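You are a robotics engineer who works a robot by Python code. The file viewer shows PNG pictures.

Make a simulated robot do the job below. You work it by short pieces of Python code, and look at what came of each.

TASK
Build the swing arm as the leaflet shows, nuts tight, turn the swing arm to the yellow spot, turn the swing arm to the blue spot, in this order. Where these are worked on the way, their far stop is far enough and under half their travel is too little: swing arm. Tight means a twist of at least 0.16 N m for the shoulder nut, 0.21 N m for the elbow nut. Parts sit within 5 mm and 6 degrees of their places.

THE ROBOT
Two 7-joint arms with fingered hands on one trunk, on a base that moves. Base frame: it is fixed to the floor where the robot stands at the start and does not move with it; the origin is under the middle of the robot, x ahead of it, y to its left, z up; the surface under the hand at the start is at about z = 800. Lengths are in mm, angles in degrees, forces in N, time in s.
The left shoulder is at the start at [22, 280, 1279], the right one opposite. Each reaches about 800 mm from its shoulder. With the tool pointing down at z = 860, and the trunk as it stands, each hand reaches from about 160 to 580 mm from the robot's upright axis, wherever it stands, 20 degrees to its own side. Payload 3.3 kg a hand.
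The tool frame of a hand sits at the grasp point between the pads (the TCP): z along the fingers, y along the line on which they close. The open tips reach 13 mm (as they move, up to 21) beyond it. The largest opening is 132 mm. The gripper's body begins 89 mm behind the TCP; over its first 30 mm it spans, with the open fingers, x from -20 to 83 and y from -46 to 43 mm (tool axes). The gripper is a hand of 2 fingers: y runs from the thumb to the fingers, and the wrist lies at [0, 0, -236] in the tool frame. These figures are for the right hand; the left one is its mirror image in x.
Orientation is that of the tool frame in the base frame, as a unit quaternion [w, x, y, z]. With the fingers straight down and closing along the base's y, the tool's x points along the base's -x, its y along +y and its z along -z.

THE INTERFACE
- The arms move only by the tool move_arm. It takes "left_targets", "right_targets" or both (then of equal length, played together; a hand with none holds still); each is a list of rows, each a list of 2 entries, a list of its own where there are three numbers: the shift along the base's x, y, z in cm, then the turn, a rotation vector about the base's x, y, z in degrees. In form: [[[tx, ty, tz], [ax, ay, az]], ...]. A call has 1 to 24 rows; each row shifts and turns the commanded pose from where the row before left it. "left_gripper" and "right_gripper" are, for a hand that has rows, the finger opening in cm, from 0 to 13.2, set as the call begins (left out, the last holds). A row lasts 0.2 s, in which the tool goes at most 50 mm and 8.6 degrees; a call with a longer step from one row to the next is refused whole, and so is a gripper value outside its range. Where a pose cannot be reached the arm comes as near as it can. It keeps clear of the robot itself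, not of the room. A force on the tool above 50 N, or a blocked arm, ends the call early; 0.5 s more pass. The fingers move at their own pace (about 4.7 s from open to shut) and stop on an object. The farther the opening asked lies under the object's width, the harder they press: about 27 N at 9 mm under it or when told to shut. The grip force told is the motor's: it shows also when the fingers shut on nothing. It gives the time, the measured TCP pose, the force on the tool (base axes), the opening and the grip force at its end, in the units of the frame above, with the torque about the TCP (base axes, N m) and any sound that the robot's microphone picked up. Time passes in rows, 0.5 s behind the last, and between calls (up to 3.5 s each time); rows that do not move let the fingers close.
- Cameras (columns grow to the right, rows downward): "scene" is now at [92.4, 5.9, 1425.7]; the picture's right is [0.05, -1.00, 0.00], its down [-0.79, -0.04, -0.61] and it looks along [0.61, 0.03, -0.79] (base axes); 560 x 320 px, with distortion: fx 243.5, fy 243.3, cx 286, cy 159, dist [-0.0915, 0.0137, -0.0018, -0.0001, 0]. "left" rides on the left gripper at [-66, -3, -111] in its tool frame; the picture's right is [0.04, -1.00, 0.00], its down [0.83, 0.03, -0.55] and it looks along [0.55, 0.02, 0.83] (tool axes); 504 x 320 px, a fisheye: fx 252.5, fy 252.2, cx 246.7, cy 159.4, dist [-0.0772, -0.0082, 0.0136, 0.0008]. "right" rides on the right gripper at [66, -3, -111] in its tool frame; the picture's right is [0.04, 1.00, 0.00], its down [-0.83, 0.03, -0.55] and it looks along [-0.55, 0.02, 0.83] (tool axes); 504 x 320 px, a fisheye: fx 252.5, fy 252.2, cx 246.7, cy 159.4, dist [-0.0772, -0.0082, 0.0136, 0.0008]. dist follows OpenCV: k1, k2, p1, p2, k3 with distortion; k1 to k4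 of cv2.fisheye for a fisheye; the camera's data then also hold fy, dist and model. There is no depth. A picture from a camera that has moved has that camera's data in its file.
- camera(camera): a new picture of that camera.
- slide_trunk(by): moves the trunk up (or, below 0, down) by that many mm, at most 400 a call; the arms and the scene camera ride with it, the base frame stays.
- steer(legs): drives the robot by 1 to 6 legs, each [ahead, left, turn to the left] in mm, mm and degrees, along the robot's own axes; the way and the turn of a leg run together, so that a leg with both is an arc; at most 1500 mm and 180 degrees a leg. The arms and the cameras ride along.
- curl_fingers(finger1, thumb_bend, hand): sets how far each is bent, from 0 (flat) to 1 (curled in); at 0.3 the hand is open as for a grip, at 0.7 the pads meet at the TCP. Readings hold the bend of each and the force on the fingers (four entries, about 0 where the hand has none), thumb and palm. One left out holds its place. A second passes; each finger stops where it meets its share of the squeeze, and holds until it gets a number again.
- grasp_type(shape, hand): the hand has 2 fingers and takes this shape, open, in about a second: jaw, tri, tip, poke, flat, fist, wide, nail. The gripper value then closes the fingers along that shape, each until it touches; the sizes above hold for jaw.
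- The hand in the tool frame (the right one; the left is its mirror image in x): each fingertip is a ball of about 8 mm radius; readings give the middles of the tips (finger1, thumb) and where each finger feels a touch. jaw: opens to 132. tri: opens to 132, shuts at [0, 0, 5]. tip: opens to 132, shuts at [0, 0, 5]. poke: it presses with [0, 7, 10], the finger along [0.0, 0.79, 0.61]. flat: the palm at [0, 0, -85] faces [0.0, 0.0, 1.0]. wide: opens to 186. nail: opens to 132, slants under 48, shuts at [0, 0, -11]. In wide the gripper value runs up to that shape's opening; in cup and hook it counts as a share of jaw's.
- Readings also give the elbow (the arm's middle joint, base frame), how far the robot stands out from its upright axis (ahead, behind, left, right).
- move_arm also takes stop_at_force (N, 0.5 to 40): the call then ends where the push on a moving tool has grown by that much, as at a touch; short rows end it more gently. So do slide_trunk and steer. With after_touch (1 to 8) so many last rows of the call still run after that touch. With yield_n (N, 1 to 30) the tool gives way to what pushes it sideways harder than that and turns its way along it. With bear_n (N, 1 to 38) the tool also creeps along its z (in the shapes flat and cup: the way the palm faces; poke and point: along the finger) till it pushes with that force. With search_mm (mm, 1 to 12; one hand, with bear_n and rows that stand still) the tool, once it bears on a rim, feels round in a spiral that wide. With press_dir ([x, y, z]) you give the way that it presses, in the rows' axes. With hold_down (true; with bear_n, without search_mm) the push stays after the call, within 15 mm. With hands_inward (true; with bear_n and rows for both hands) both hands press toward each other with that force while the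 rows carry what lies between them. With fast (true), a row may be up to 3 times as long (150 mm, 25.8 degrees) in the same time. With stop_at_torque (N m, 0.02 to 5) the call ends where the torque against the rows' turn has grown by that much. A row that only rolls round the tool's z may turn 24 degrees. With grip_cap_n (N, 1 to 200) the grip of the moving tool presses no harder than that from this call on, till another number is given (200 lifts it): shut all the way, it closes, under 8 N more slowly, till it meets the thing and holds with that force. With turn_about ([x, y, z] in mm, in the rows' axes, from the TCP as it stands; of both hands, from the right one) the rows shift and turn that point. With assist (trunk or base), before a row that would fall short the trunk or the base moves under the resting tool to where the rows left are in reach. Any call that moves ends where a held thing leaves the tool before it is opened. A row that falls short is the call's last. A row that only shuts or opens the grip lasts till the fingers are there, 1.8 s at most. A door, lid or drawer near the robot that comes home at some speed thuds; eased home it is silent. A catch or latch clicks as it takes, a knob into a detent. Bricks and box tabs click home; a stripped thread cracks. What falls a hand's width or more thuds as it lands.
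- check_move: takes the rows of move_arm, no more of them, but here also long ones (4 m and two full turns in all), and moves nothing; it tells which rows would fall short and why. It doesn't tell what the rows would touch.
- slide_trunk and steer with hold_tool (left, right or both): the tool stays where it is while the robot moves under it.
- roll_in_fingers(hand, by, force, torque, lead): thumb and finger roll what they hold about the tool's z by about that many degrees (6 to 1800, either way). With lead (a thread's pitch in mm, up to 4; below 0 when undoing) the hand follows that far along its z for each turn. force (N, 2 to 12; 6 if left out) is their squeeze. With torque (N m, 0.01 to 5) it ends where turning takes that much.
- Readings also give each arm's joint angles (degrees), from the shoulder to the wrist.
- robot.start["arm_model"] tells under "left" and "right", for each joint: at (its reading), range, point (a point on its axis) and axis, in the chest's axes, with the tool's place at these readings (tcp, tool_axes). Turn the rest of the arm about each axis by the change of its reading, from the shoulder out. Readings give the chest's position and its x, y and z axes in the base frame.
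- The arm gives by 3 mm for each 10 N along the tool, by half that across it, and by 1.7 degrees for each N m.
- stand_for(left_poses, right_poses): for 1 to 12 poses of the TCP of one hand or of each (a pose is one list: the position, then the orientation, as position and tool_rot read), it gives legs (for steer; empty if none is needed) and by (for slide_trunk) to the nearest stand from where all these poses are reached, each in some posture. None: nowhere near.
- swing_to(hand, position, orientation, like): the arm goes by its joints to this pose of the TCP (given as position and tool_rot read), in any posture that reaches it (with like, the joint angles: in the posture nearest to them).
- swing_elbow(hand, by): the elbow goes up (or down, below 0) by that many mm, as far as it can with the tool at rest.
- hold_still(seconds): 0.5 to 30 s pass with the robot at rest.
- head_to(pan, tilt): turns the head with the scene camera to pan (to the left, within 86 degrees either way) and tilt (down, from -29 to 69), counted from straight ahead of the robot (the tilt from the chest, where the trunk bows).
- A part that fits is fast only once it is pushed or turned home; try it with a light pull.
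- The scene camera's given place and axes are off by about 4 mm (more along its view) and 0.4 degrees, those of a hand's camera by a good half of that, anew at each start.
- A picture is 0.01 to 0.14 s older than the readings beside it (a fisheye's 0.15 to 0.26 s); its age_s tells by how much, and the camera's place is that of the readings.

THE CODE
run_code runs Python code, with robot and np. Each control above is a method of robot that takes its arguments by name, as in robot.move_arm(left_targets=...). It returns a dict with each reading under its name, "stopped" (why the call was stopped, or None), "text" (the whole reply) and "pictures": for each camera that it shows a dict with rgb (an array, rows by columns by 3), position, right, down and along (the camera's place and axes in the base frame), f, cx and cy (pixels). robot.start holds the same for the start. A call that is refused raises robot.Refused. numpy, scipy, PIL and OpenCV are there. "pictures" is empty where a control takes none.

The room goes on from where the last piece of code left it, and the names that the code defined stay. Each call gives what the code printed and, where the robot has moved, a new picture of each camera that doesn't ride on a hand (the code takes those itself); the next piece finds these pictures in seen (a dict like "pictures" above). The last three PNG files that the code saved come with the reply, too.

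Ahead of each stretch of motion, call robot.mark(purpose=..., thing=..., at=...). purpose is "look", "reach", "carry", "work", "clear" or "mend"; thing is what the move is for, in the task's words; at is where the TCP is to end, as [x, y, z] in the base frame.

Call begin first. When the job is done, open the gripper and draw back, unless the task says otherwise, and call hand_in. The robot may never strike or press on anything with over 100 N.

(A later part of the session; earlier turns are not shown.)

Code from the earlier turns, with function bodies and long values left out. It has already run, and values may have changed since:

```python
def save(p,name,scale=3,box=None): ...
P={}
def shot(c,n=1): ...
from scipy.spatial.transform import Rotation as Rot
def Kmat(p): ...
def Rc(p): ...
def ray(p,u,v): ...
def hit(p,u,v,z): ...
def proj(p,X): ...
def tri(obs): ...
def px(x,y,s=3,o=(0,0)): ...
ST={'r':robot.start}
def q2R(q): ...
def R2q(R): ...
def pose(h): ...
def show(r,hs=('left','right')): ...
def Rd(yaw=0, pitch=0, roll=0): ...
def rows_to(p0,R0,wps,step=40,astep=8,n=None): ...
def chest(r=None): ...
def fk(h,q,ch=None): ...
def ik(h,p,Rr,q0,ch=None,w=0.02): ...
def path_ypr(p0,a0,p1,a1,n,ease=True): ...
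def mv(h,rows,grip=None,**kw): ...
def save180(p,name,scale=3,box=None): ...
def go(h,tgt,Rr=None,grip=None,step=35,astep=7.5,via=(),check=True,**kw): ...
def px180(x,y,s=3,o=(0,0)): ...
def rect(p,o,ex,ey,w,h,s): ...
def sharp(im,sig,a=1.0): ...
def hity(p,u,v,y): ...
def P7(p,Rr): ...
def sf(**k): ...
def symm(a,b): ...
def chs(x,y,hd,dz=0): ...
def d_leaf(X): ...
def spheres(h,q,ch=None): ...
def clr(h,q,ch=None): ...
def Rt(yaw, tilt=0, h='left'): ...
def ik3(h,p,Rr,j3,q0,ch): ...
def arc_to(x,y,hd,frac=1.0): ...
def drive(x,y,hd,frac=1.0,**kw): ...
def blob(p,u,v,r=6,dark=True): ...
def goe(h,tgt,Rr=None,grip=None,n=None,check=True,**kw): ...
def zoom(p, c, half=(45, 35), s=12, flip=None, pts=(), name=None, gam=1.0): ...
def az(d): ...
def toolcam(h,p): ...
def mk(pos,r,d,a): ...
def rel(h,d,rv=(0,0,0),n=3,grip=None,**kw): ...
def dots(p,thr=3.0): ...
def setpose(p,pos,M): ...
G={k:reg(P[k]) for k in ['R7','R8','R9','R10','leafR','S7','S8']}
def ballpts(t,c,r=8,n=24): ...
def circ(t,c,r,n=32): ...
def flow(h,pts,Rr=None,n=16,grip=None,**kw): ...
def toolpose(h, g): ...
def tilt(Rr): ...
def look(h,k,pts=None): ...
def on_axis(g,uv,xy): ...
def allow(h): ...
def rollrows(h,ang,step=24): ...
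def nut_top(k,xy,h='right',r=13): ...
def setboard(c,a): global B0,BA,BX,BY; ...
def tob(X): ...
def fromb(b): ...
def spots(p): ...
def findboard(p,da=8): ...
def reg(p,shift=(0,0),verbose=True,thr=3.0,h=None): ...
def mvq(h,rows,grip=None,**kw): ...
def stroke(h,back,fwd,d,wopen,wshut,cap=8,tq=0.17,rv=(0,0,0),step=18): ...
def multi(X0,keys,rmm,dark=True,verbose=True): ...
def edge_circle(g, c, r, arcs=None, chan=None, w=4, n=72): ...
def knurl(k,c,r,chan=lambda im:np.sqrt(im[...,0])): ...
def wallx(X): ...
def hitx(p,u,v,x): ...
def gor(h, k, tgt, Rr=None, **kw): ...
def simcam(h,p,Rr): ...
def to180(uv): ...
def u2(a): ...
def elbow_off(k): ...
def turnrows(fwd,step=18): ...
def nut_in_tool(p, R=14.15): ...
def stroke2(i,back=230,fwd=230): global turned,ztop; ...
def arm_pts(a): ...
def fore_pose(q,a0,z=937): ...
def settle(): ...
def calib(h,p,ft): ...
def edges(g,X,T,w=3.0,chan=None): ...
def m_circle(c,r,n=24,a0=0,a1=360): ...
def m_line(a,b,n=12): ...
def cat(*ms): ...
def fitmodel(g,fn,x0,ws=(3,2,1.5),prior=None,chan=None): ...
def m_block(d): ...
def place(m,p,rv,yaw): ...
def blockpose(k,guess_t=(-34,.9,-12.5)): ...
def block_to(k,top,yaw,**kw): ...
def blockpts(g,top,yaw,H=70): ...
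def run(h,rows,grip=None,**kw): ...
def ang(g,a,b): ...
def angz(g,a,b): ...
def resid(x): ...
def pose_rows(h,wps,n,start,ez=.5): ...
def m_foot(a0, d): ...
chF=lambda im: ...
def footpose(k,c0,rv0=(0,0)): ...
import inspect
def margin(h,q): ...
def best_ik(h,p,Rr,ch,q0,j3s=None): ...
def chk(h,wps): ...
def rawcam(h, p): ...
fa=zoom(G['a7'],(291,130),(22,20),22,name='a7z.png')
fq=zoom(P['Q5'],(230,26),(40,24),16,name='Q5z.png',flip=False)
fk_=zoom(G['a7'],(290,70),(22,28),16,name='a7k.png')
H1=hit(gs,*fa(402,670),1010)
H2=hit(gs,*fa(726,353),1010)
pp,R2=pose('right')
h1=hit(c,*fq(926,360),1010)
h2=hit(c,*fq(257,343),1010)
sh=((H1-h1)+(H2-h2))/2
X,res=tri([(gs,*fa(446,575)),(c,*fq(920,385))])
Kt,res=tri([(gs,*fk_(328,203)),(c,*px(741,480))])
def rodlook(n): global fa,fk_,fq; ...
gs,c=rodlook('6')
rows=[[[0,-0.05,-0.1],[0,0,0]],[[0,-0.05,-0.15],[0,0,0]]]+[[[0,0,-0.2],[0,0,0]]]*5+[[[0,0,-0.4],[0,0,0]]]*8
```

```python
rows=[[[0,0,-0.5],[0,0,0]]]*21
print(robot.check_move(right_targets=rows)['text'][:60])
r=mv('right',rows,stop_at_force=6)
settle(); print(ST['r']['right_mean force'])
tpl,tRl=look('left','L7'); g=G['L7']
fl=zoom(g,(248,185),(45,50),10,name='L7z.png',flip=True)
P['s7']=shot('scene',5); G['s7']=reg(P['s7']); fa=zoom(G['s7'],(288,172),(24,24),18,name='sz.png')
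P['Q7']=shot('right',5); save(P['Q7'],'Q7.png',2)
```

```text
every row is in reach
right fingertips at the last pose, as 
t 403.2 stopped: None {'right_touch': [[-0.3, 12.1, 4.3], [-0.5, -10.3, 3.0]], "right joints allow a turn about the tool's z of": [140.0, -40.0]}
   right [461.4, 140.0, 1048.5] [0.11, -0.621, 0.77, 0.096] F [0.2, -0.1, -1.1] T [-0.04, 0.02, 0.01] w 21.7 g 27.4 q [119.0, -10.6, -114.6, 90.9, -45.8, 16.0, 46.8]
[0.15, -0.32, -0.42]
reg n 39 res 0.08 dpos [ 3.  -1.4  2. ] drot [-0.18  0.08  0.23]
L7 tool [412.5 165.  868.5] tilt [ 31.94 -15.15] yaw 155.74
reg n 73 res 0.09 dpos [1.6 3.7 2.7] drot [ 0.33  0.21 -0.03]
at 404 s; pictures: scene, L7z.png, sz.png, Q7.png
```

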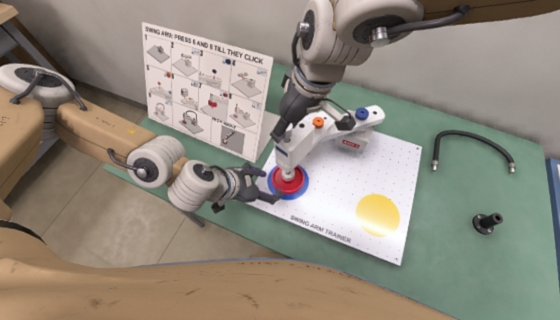

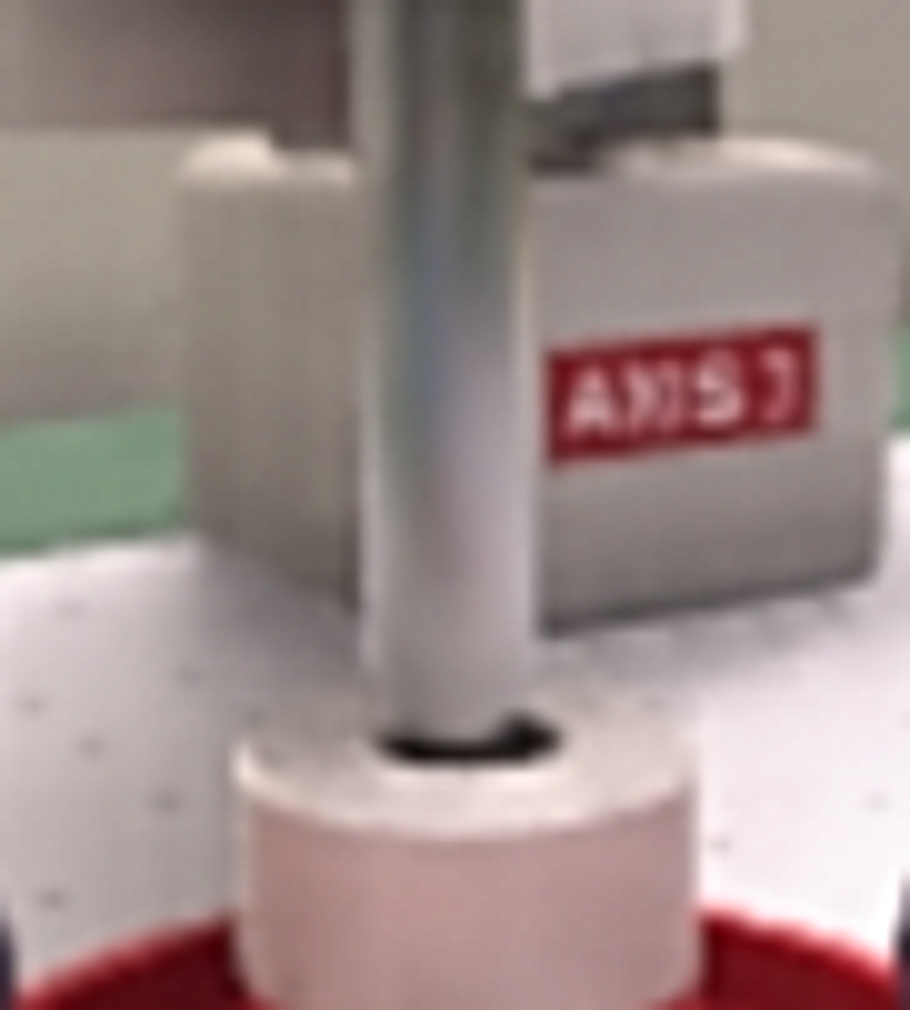

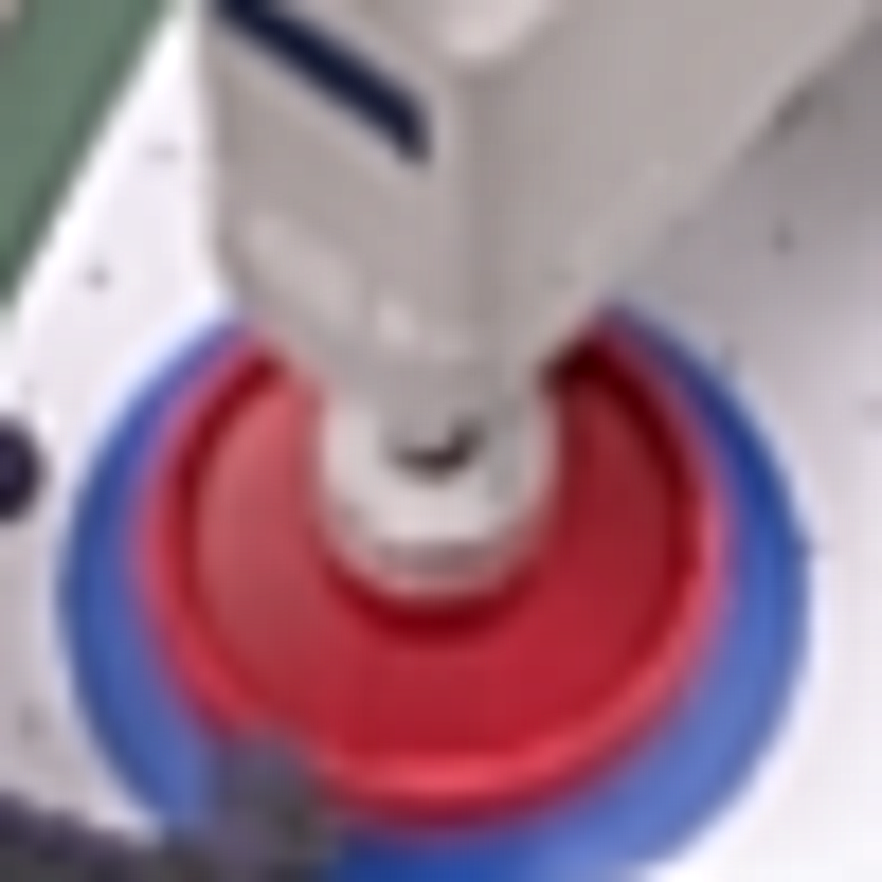

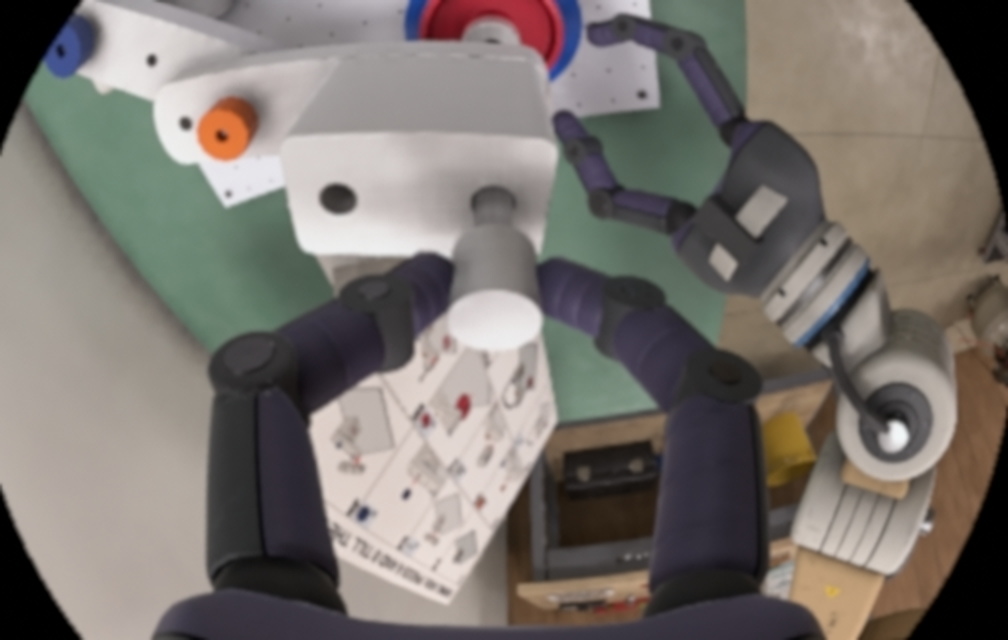

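```python
robot.mark(purpose='work',thing='rod',at=[461.5,139.5,1028.])
rows=[[[0,-0.03,-0.15],[0,0,0]]]*2+[[[0,0,-0.15],[0,0,0]]]*14
r=mv('right',rows,stop_at_force=6)
settle(); show(ST['r'],('right',))
tpl,tRl=look('left','L8'); g=G['L8']
fl=zoom(g,(248,150),(80,100),5,name='L8z.png',flip=True)
P['Q8']=shot('right',5); save(P['Q8'],'Q8.png',2)
```

```text
t 407.6 stopped: stopped in row 16 (right hand): the force on the tool changed by as much as was asked; the commanded pose now lies on the row's line, as far along as the tool got {'right_touch': [[-0.2, 12.2, 4.0], [-0.9, -11.1, 3.1]], "right joints allow a turn about the tool's z of": [140.0, -40.0], 'heard': 'snap', 'stopped in row 16 (right hand)': "the force on the tool changed by as much as was asked; the commanded pose now lies on the row's line, as far along as the tool got"}
   right [463.8, 139.5, 1028.3] [0.11, -0.621, 0.77, 0.096] F [-0.8, -1.5, 2.7] T [-0.01, 0.04, 0.0] w 22.0 g 26.3 q [116.2, -11.2, -116.1, 90.3, -45.0, 13.7, 45.9]
t 408.1 stopped: None {'left_mean force': [0.11, -0.31, -0.07], 'right_mean force': [-1.48, -0.14, 1.93], 'right_touch': [[-0.4, 11.9, 3.9], [-0.1, -11.4, 3.5]]}
   right [463.9, 139.5, 1028.3] [0.11, -0.621, 0.77, 0.096] F [-2.0, -0.7, 1.6] T [-0.04, -0.02, 0.01] w 22.0 g 26.9 q [116.2, -11.2, -116.1, 90.3, -45.0, 13.7, 45.9]
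reg n 39 res 0.09 dpos [ 3.1 -1.4  1.8] drot [-0.19  0.06  0.23]
L8 tool [412.4 165.  868.5] tilt [ 31.96 -15.15] yaw 155.74
at 408 s; pictures: scene, L8z.png, Q8.png
```

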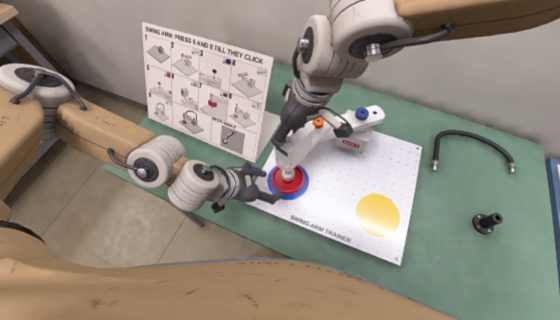

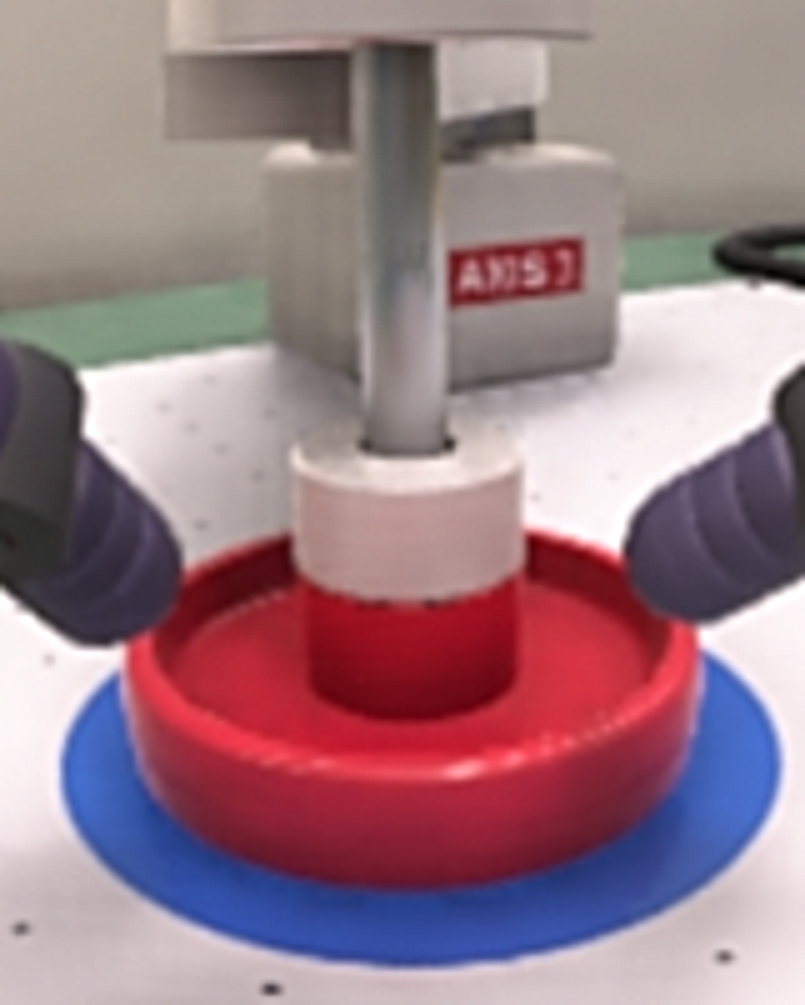

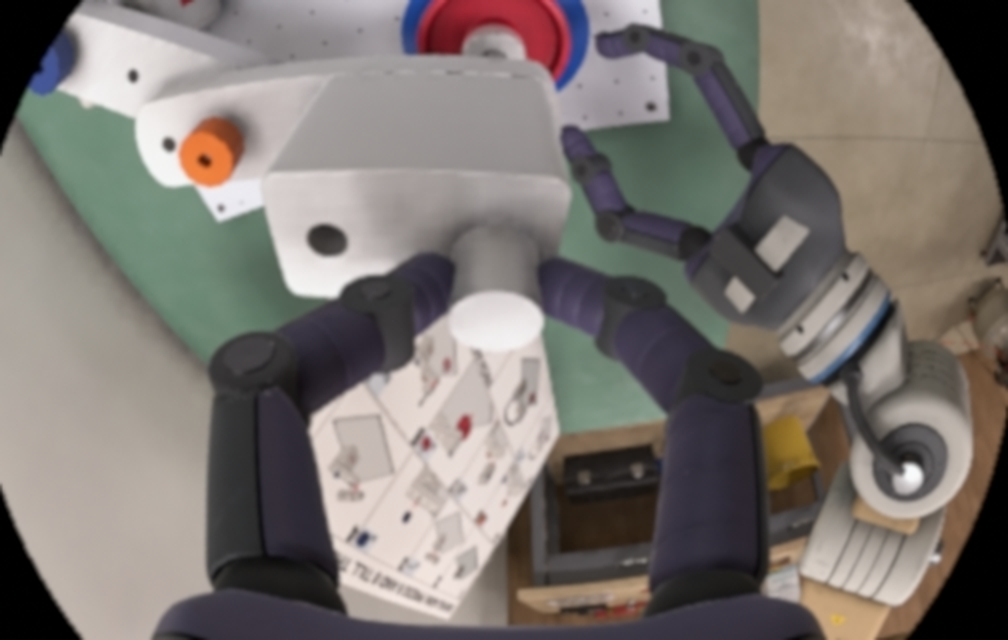

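```python
from PIL import Image
a=P['L7']['rgb'][40:260,160:340][::-1,::-1]; b=P['L8']['rgb'][40:260,160:340][::-1,::-1]
d=np.clip(128+2*(b.astype(float)-a),0,255)
im=Image.fromarray(np.hstack([a,b,d]).astype(np.uint8)); im=im.resize((im.width*3,im.height*3),Image.BICUBIC); im.save('cmp.png')
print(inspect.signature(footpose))
for k in ['L7','L8']:
    try: print(footpose(k,np.array([462.5,139.8,812])))
    except Exception as e: print(e)
fq=zoom(P['Q8'],(247,130),(50,40),11,name='Q8z.png',flip=False)
print(ST['r']['text'][:600])
```

```text
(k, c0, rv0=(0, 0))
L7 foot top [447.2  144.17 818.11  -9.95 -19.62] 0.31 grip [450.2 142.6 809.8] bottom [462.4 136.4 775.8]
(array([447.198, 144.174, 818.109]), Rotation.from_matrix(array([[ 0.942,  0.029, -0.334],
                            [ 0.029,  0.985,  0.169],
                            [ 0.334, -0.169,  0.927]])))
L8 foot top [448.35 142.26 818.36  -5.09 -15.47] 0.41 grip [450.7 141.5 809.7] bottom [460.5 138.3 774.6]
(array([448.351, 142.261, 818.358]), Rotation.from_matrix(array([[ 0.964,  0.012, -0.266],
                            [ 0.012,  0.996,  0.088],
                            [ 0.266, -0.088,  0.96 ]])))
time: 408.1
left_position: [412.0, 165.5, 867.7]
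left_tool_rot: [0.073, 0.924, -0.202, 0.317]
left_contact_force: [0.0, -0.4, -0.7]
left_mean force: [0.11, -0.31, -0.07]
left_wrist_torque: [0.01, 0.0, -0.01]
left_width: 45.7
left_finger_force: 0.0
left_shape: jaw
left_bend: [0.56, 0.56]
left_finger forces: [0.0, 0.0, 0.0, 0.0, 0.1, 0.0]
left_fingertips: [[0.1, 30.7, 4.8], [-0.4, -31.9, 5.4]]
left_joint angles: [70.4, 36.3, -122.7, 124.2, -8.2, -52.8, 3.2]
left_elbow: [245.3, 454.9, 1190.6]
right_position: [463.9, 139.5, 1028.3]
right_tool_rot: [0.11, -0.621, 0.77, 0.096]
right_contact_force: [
at 408 s; pictures: cmp.png, a.png, Q8z.png
```

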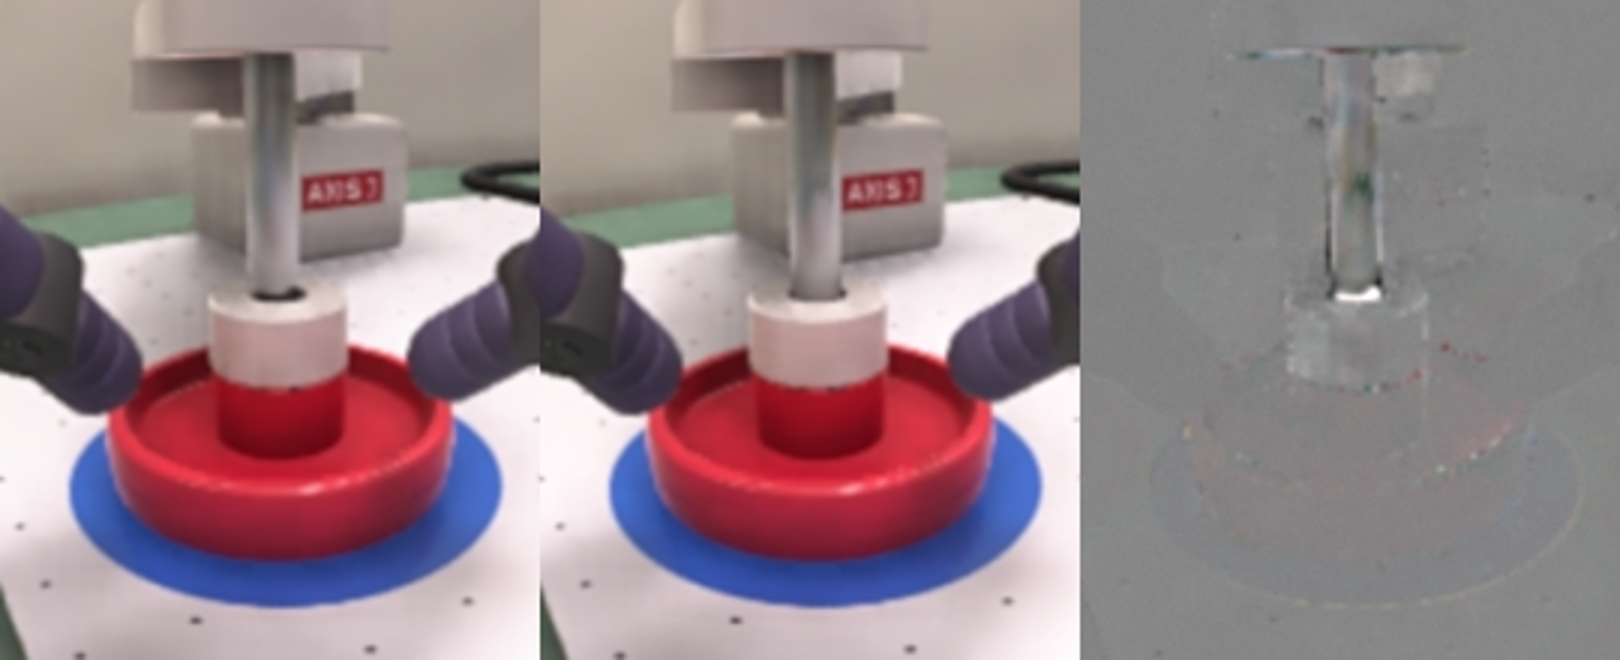

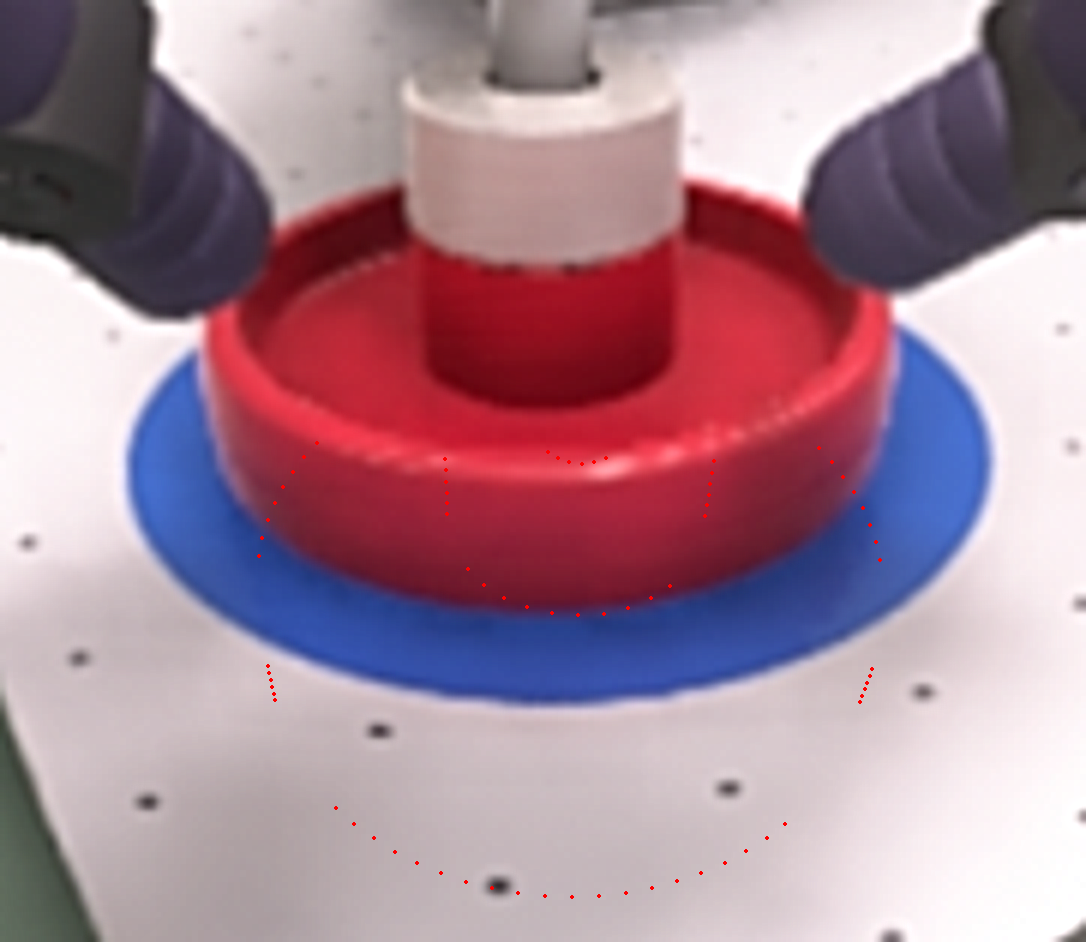

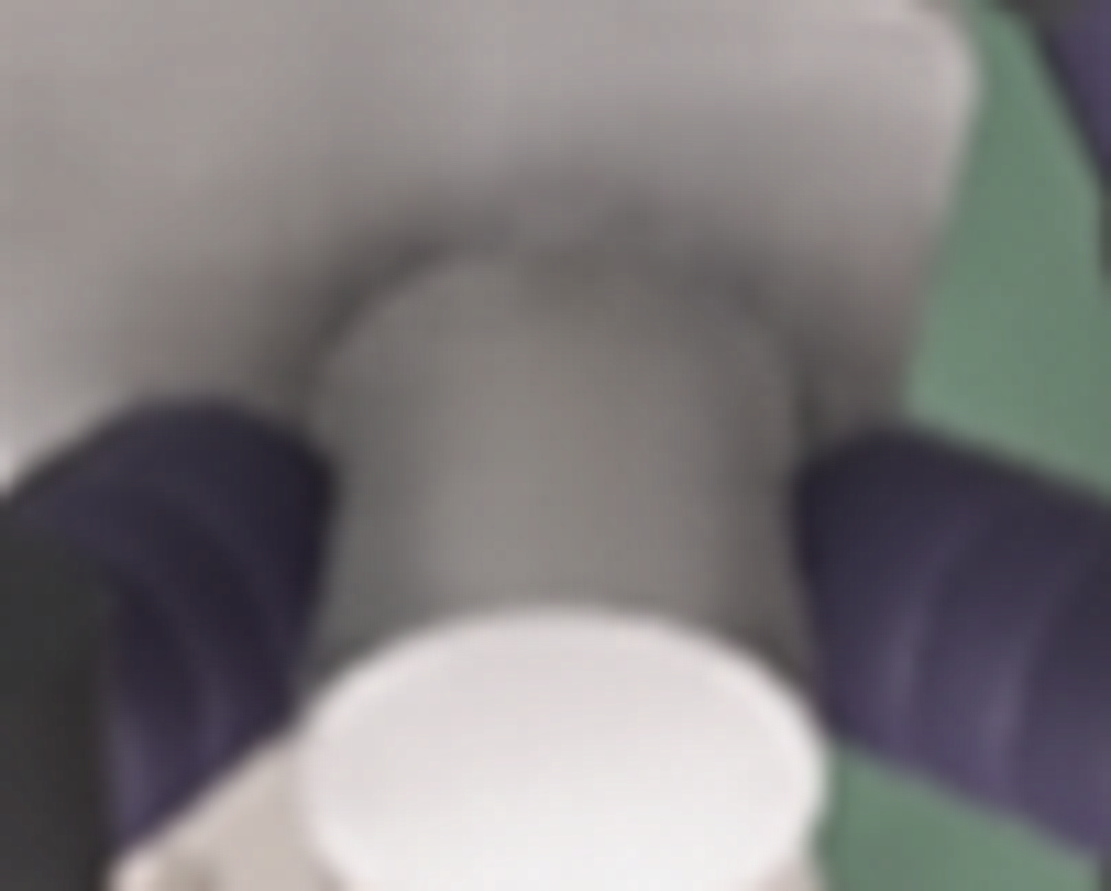

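```python
robot.mark(purpose='work',thing='rod',at=[463.5,139.5,1033.])
r=mv('right',[[[0,0,0.1],[0,0,0]]]*5,stop_at_force=7)
settle(); show(ST['r'],('right',))
P['L9']=shot('left',5)
def cmp2(k1,k2,box=(40,260,160,340),flip=True,s=3):
    a=P[k1]['rgb'][box[0]:box[1],box[2]:box[3]]; b=P[k2]['rgb'][box[0]:box[1],box[2]:box[3]]
    if flip: a=a[::-1,::-1]; b=b[::-1,::-1]
    d=np.clip(128+2*(b.astype(float)-a),0,255)
    im=Image.fromarray(np.hstack([a,b,d]).astype(np.uint8)); im=im.resize((im.width*s,im.height*s),Image.BICUBIC); im.save('cmp.png')
cmp2('L8','L9')
```

```text
t 409.5 stopped: None {'right_touch': [[0.2, 12.0, 4.6], [-0.5, -11.1, 3.4]], "right joints allow a turn about the tool's z of": [140.0, -40.0]}
   right [464.0, 142.1, 1031.9] [0.11, -0.621, 0.77, 0.096] F [-1.1, -1.5, -2.4] T [-0.01, 0.0, 0.01] w 21.9 g 26.5 q [116.7, -11.1, -115.7, 90.4, -45.3, 14.1, 46.1]
t 410.1 stopped: None {'left_mean force': [0.36, -0.05, 0.02], 'right_mean force': [-0.18, 0.11, -1.75], 'right_touch': [[-0.2, 11.6, 5.1], [-0.1, -11.3, 3.1]]}
   right [463.5, 141.9, 1032.1] [0.11, -0.621, 0.77, 0.096] F [0.0, -0.7, -1.3] T [-0.01, 0.01, 0.0] w 21.9 g 26.6 q [116.8, -11.0, -115.6, 90.6, -45.4, 14.1, 46.1]
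at 410 s; pictures: scene, cmp.png
```

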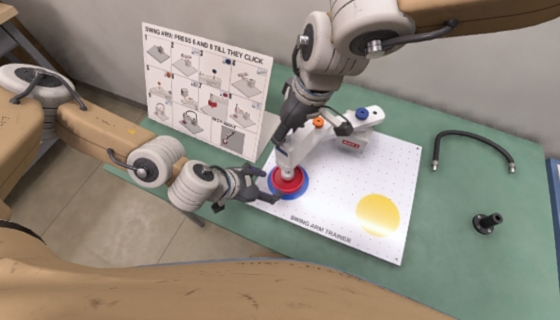

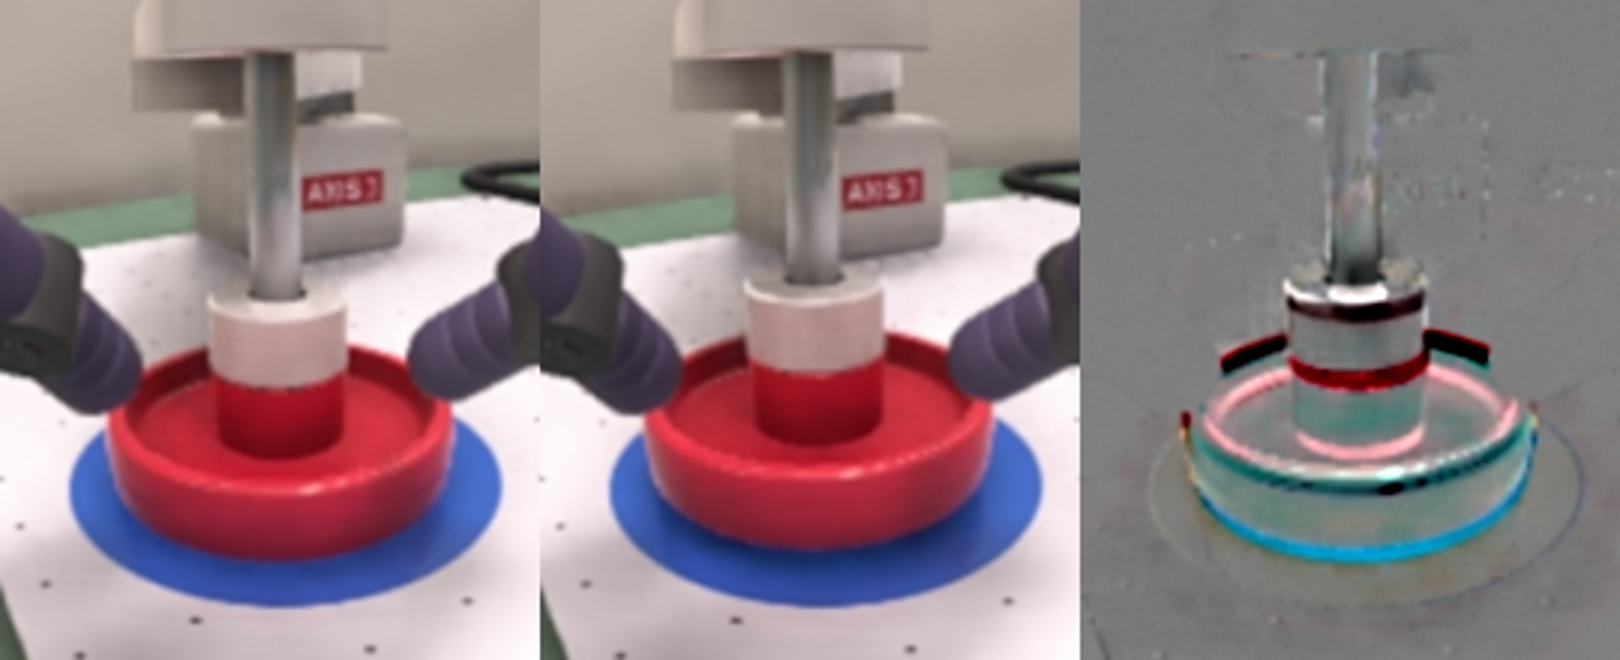

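```python
r=mv('right',[[[0,0,-0.1],[0,0,0]]]*4,stop_at_force=4)
G['a2']=reg(P['a2'],h='right') if 'h' in inspect.signature(reg).parameters else None
import cv2
def ortho(g,x0,x1,y0,y1,z,s=4):
    xs=np.arange(x1,x0,-1/s); ys=np.arange(y1,y0,-1/s)
    X,Y=np.meshgrid(xs,ys,indexing='ij')
    uv=proj(g,np.c_[X.ravel(),Y.ravel(),np.full(X.size,z)])
    im=cv2.remap(np.clip(g['rgb'],0,255).astype(np.float32),uv[:,0].reshape(X.shape).astype(np.float32),uv[:,1].reshape(X.shape).astype(np.float32),cv2.INTER_CUBIC)
    return np.clip(im,0,255).astype(np.uint8)
box=(640,880,-520,-210)
for k in ['a2','Q1','s7']:
    Image.fromarray(ortho(G[k],*box,810,4)).save('o_'+k+'.png')
```

```text
t 411.4 stopped: None {'right_touch': [[-0.3, 11.7, 4.5], [0.4, -11.4, 2.1]], "right joints allow a turn about the tool's z of": [140.0, -40.0]}
   right [463.2, 140.9, 1027.8] [0.11, -0.621, 0.77, 0.096] F [-0.2, -0.4, -0.4] T [0.03, 0.01, 0.0] w 22.0 g 26.9 q [116.2, -11.1, -115.9, 90.6, -45.2, 13.5, 46.1]
reg n 54 res 0.19 dpos [ 0.3 -1.  -0.9] drot [0.31 0.24 0.27]
at 411 s; pictures: scene, o_a2.png, o_Q1.png, o_s7.png
```

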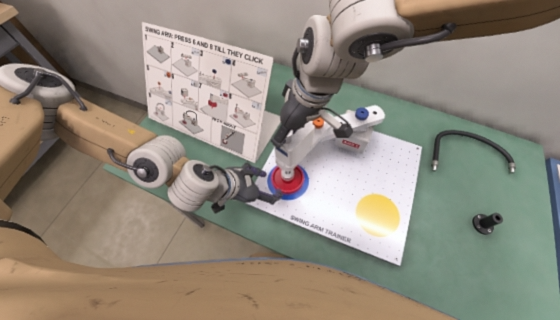

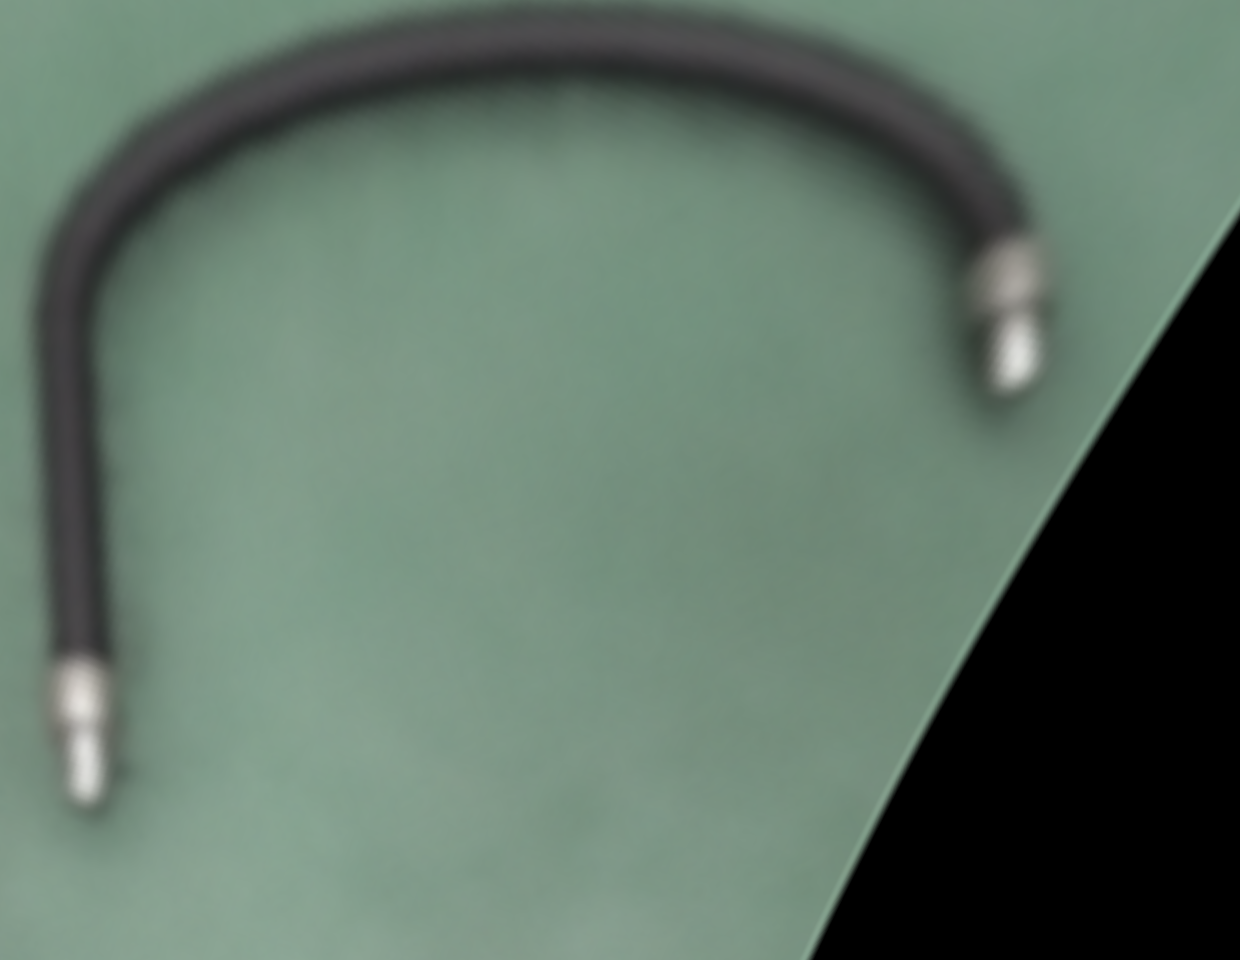

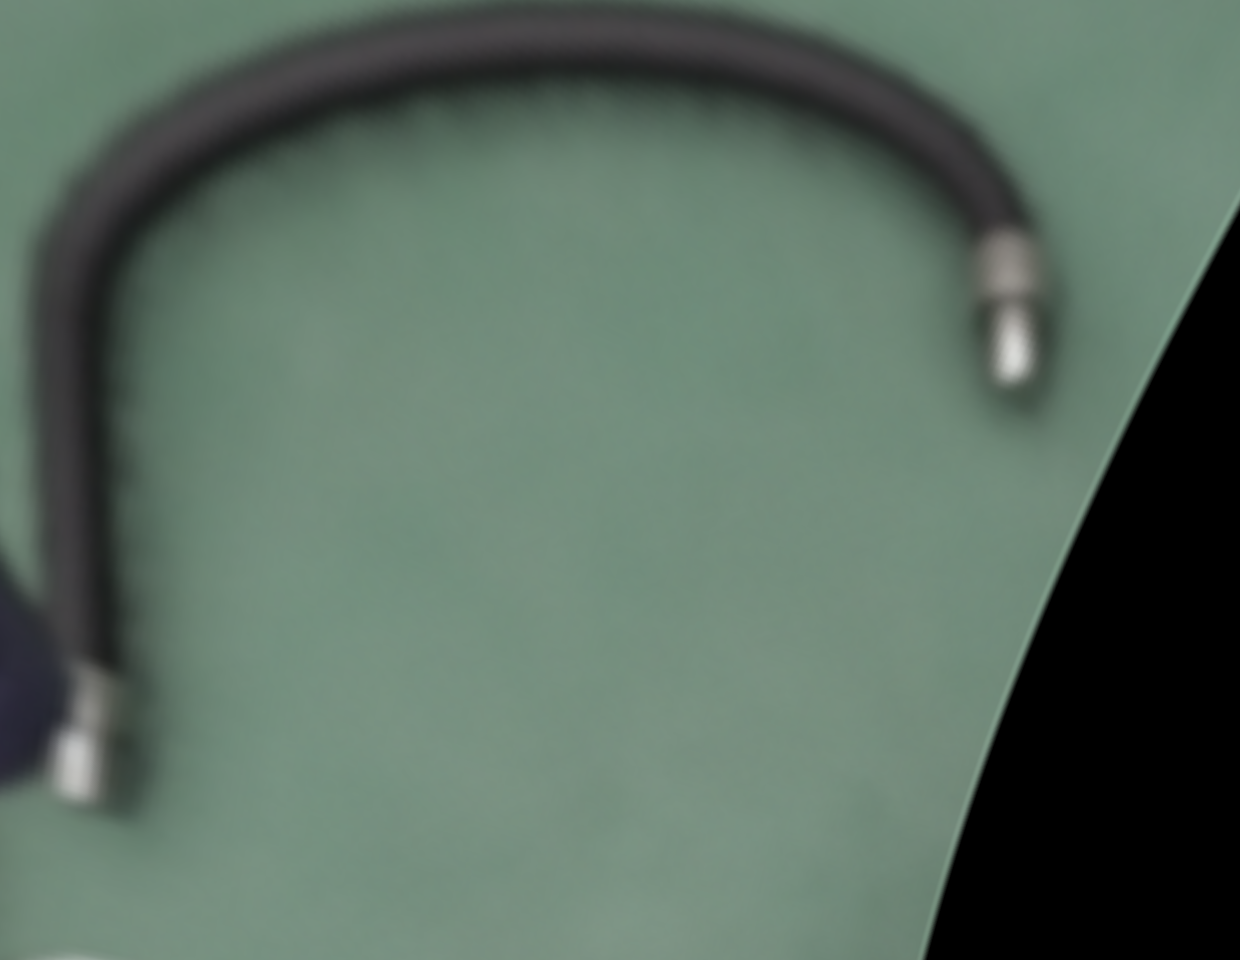

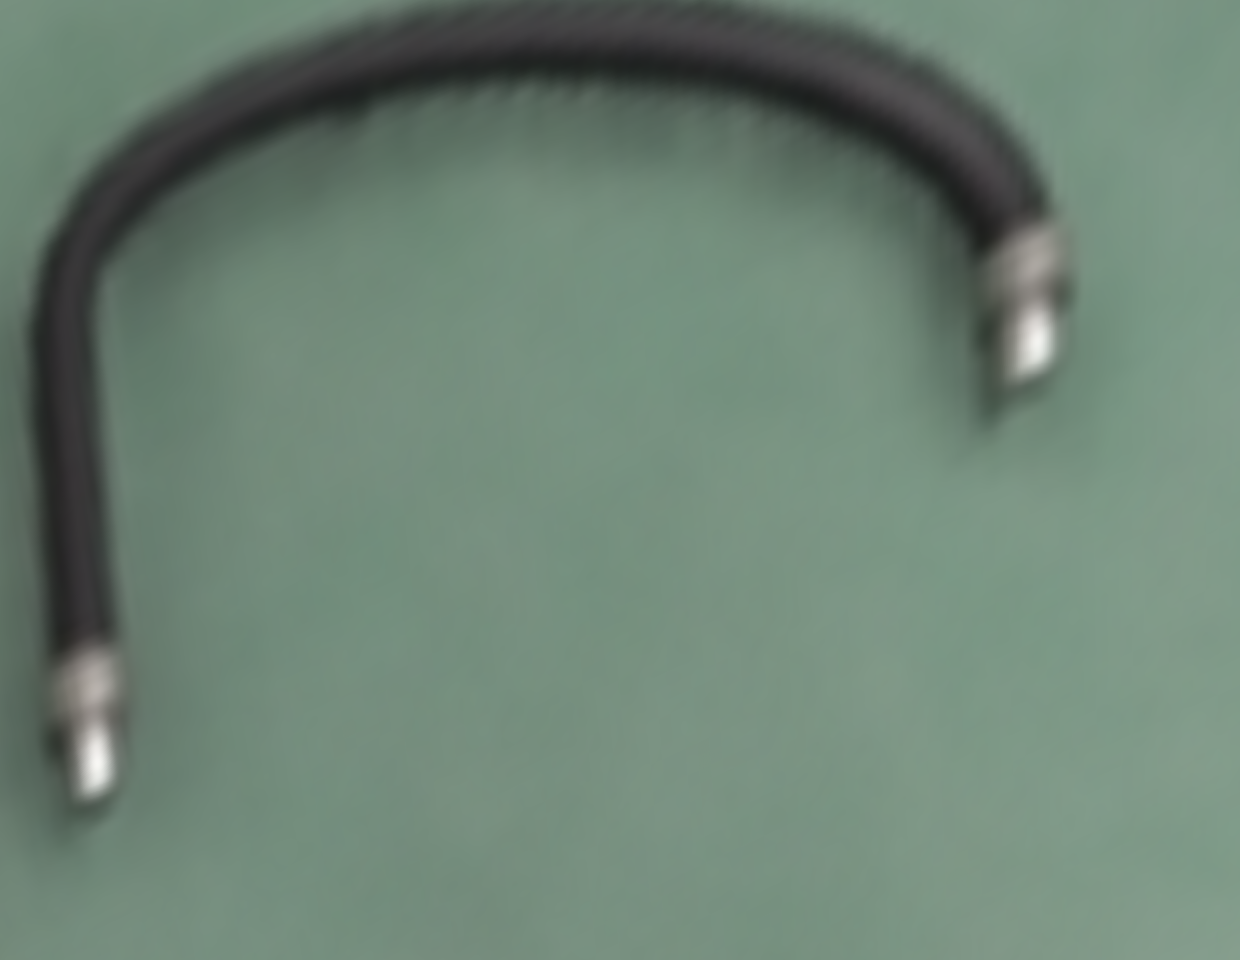

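```python
def Rz_(a): return Rot.from_euler('z',a,degrees=True)
def hose_R(chd,tilt):
    # chord heading chd; tilt 0 = upright, 90 = lying with n up
    c=np.array([np.cos(np.radians(chd)),np.sin(np.radians(chd)),0]); u=np.array([0,0,1.]); n=np.cross(c,u)
    return Rot.from_rotvec(-c*np.radians(tilt))*Rot.from_matrix(np.c_[c,u,n])
Rh0=hose_R(-87.4,90); print(Rh0.as_matrix())
O0=np.array([679.5,-232,808.5])
TH=np.array([706.5,-7.4,919.]); HH=np.array([510.0,128.6,1010.])
chd=np.degrees(np.arctan2(*(HH-TH)[1::-1])); print(chd,np.linalg.norm((HH-TH)[:2]))
RhM=hose_R(chd,0); OM=TH-[0,0,20]
GR=np.array([0,115.,0]); GL=np.array([103.,185,0])
def relR(lam): return Rh0.inv()*Rt(2.6,lam,'right')
def relL(tau,lam=0,flip=False):
    c=RhM.apply([1,0,0]); R=Rt(chd,lam) if flip else Rt(chd+180,-lam)
    R=Rot.from_rotvec(-c*np.radians(tau))*R
    return RhM.inv()*R
print('left tool z mounted',(RhM*relL(20)).apply([0,0,1]))
def tcp_for(O,Rh,Gp,Rrel): 
    R=Rh*Rrel; return O+Rh.apply(Gp)-R.apply([0,0,4.5]),R
qR=np.array(ST['r']['right_joint angles']); qL=np.array(ST['r']['left_joint angles'])
J3=[-130,-105,-80,-55,-30]
for base in [(126.7,-28.3,16.7,12),(126.7,-28.3,16.7,-60),(135,-28.3,30,12),(138,-28,16.7,-40)]:
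    for lam in [30,38,45]:
        p,R=tcp_for(O0,Rh0,GR,relR(lam)); print(base,lam,*best_ik('right',p,R,chs(*base),qR,J3))
for base in [(126.7,-28.3,16.7,12),(126.7,-28.3,16.7,-60),(130,-28,0,12),(130,-28,0,-60),(130,-28,-15,12),(130,-28,-15,-60)]:
    for tau,lam in [(20,0),(20,20),(35,20)]:
        p,R=tcp_for(OM+[0,0,30],RhM,GL,relL(tau,lam)); q_=qL.copy(); 
        s=''
        for j7 in (-120,120):
            q_[6]=j7; q,e=best_ik('left',p,R,chs(*base),q_,[-125,-100,-75]); s+=f' | {q.astype(int)} e{e:.0f}'
        print(base,tau,lam,s)
```

```text
[[ 0.045  0.999  0.   ]
 [-0.999  0.045  0.   ]
 [ 0.    -0.     1.   ]]
145.3124282841926 238.97332487120818
left tool z mounted [ 0.195  0.281 -0.94 ]
(126.7, -28.3, 16.7, 12) 30 [ 41.  24. -30.  48. -30. -46. -29.] 0.0
(126.7, -28.3, 16.7, 12) 38 [ 54.  35. -80.  57. -24. -32.  13.] 0.0
(126.7, -28.3, 16.7, 12) 45 [ 49.  37. -80.  62. -11. -36.   7.] 0.0
(126.7, -28.3, 16.7, -60) 30 [  79.   36. -105.   63.  -44.  -19.   39.] 0.0
(126.7, -28.3, 16.7, -60) 38 [ 36.  32. -30.  73. -35. -54. -17.] 0.0
(126.7, -28.3, 16.7, -60) 45 [ 42.  41. -55.  78. -23. -48.  -2.] 0.0
(135, -28.3, 30, 12) 30 [ 51.  56. -80.  75. -35. -32.  30.] 0.0
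(135, -28.3, 30, 12) 38 [ 45.  58. -80.  81. -20. -40.  25.] 0.0
(135, -28.3, 30, 12) 45 [ 38.  58. -80.  83.  -4. -44.  16.] 0.0
(138, -28, 16.7, -40) 30 [  76.   36. -105.   64.  -41.  -21.   39.] 0.0
(138, -28, 16.7, -40) 38 [ 33.  32. -30.  74. -30. -54. -20.] 0.0
(138, -28, 16.7, -40) 45 [ 53.  44. -80.  78. -20. -44.  14.] 0.0
(126.7, -28.3, 16.7, 12) 20 0  | [ 114  -23 -104   50  -77   11 -160] e56 | [  63  -23  -53   70   32 -115   60] e58
(126.7, -28.3, 16.7, 12) 20 20  | [ 110  -23  -97   49  -77   -2 -161] e4 | [  59  -23  -51   75   36 -109   56] e16
(126.7, -28.3, 16.7, 12) 35 20  | [ 106  -23  -92   60  -84  -23 -157] e16 | [  62  -23  -59   73   19 -107   74] e4
(126.7, -28.3, 16.7, -60) 20 0  | [ 129  -23 -116   54  -67   31 -153] e61 | [  69  -23  -50   73   30 -115   59] e74
(126.7, -28.3, 16.7, -60) 20 20  | [ 127  -23 -110   53  -69   20 -155] e9 | [  69  -23  -50   76   43 -115   50] e27
(126.7, -28.3, 16.7, -60) 35 20  | [ 119  -23  -93   59  -84  -10 -158] e18 | [  72  -23  -60   75   35 -114   59] e15
(130, -28, 0, 12) 20 0  | [ 119  -23 -128   47  -81   35 -152] e11 | [  75  -23  -30   40   10 -115   76] e41
(130, -28, 0, 12) 20 20  | [ 130   -7 -125   89  -58   13 -124] e0 | [  48   -9  -34   98    2 -115   84] e28
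(130, -28, 0, 12) 35 20  | [ 129  -18 -125   87  -69    7 -122] e0 | [  54   -3  -51   98    1 -115   92] e27
(130, -28, 0, -60) 20 0  | [ 134  -23 -139   55  -67   52 -145] e18 | [ 104  -23   11    2  -66 -115  143] e11
(130, -28, 0, -60) 20 20  | [ 139   -7 -125   84  -59   24 -128] e0 | [  54  -11  -30   98    0 -115   82] e56
(130, -28, 0, -60) 35 20  | [ 140  -18 -125   84  -67   18 -127] e0 | [  58   -5  -45  100    1 -115   87] e53
(130, -28, -15, 12) 20 0  | [ 124   -2 -125   76  -82   29 -134] e0 | [  38    6  -27  112    1 -115   89] e109
(130, -28, -15, 12) 20 20  | [ 133   10 -125  110  -66    6 -111] e0 | [  33    9  -26  125    1 -115   89] e60
(130, -28, -15, 12) 35 20  | [ 131   -3 -125  108  -76    4 -106] e0 | [  41   19  -44  125    2 -115   97] e61
(130, -28, -15, -60) 20 0  | [ 134   -7 -132   68  -84   43 -144] e0 | [  43    6  -25  116    1 -115   86] e139
(130, -28, -15, -60) 20 20  | [ 144   10 -125  105  -66   19 -117] e0 | [  38    8  -24  128    2 -115   85] e89
(130, -28, -15, -60) 35 20  | [ 143   -2 -125  105  -74   15 -113] e0 | [  44   18  -38  129    2 -115   90] e88
at 411 s; pictures: none, as the robot has not moved
```

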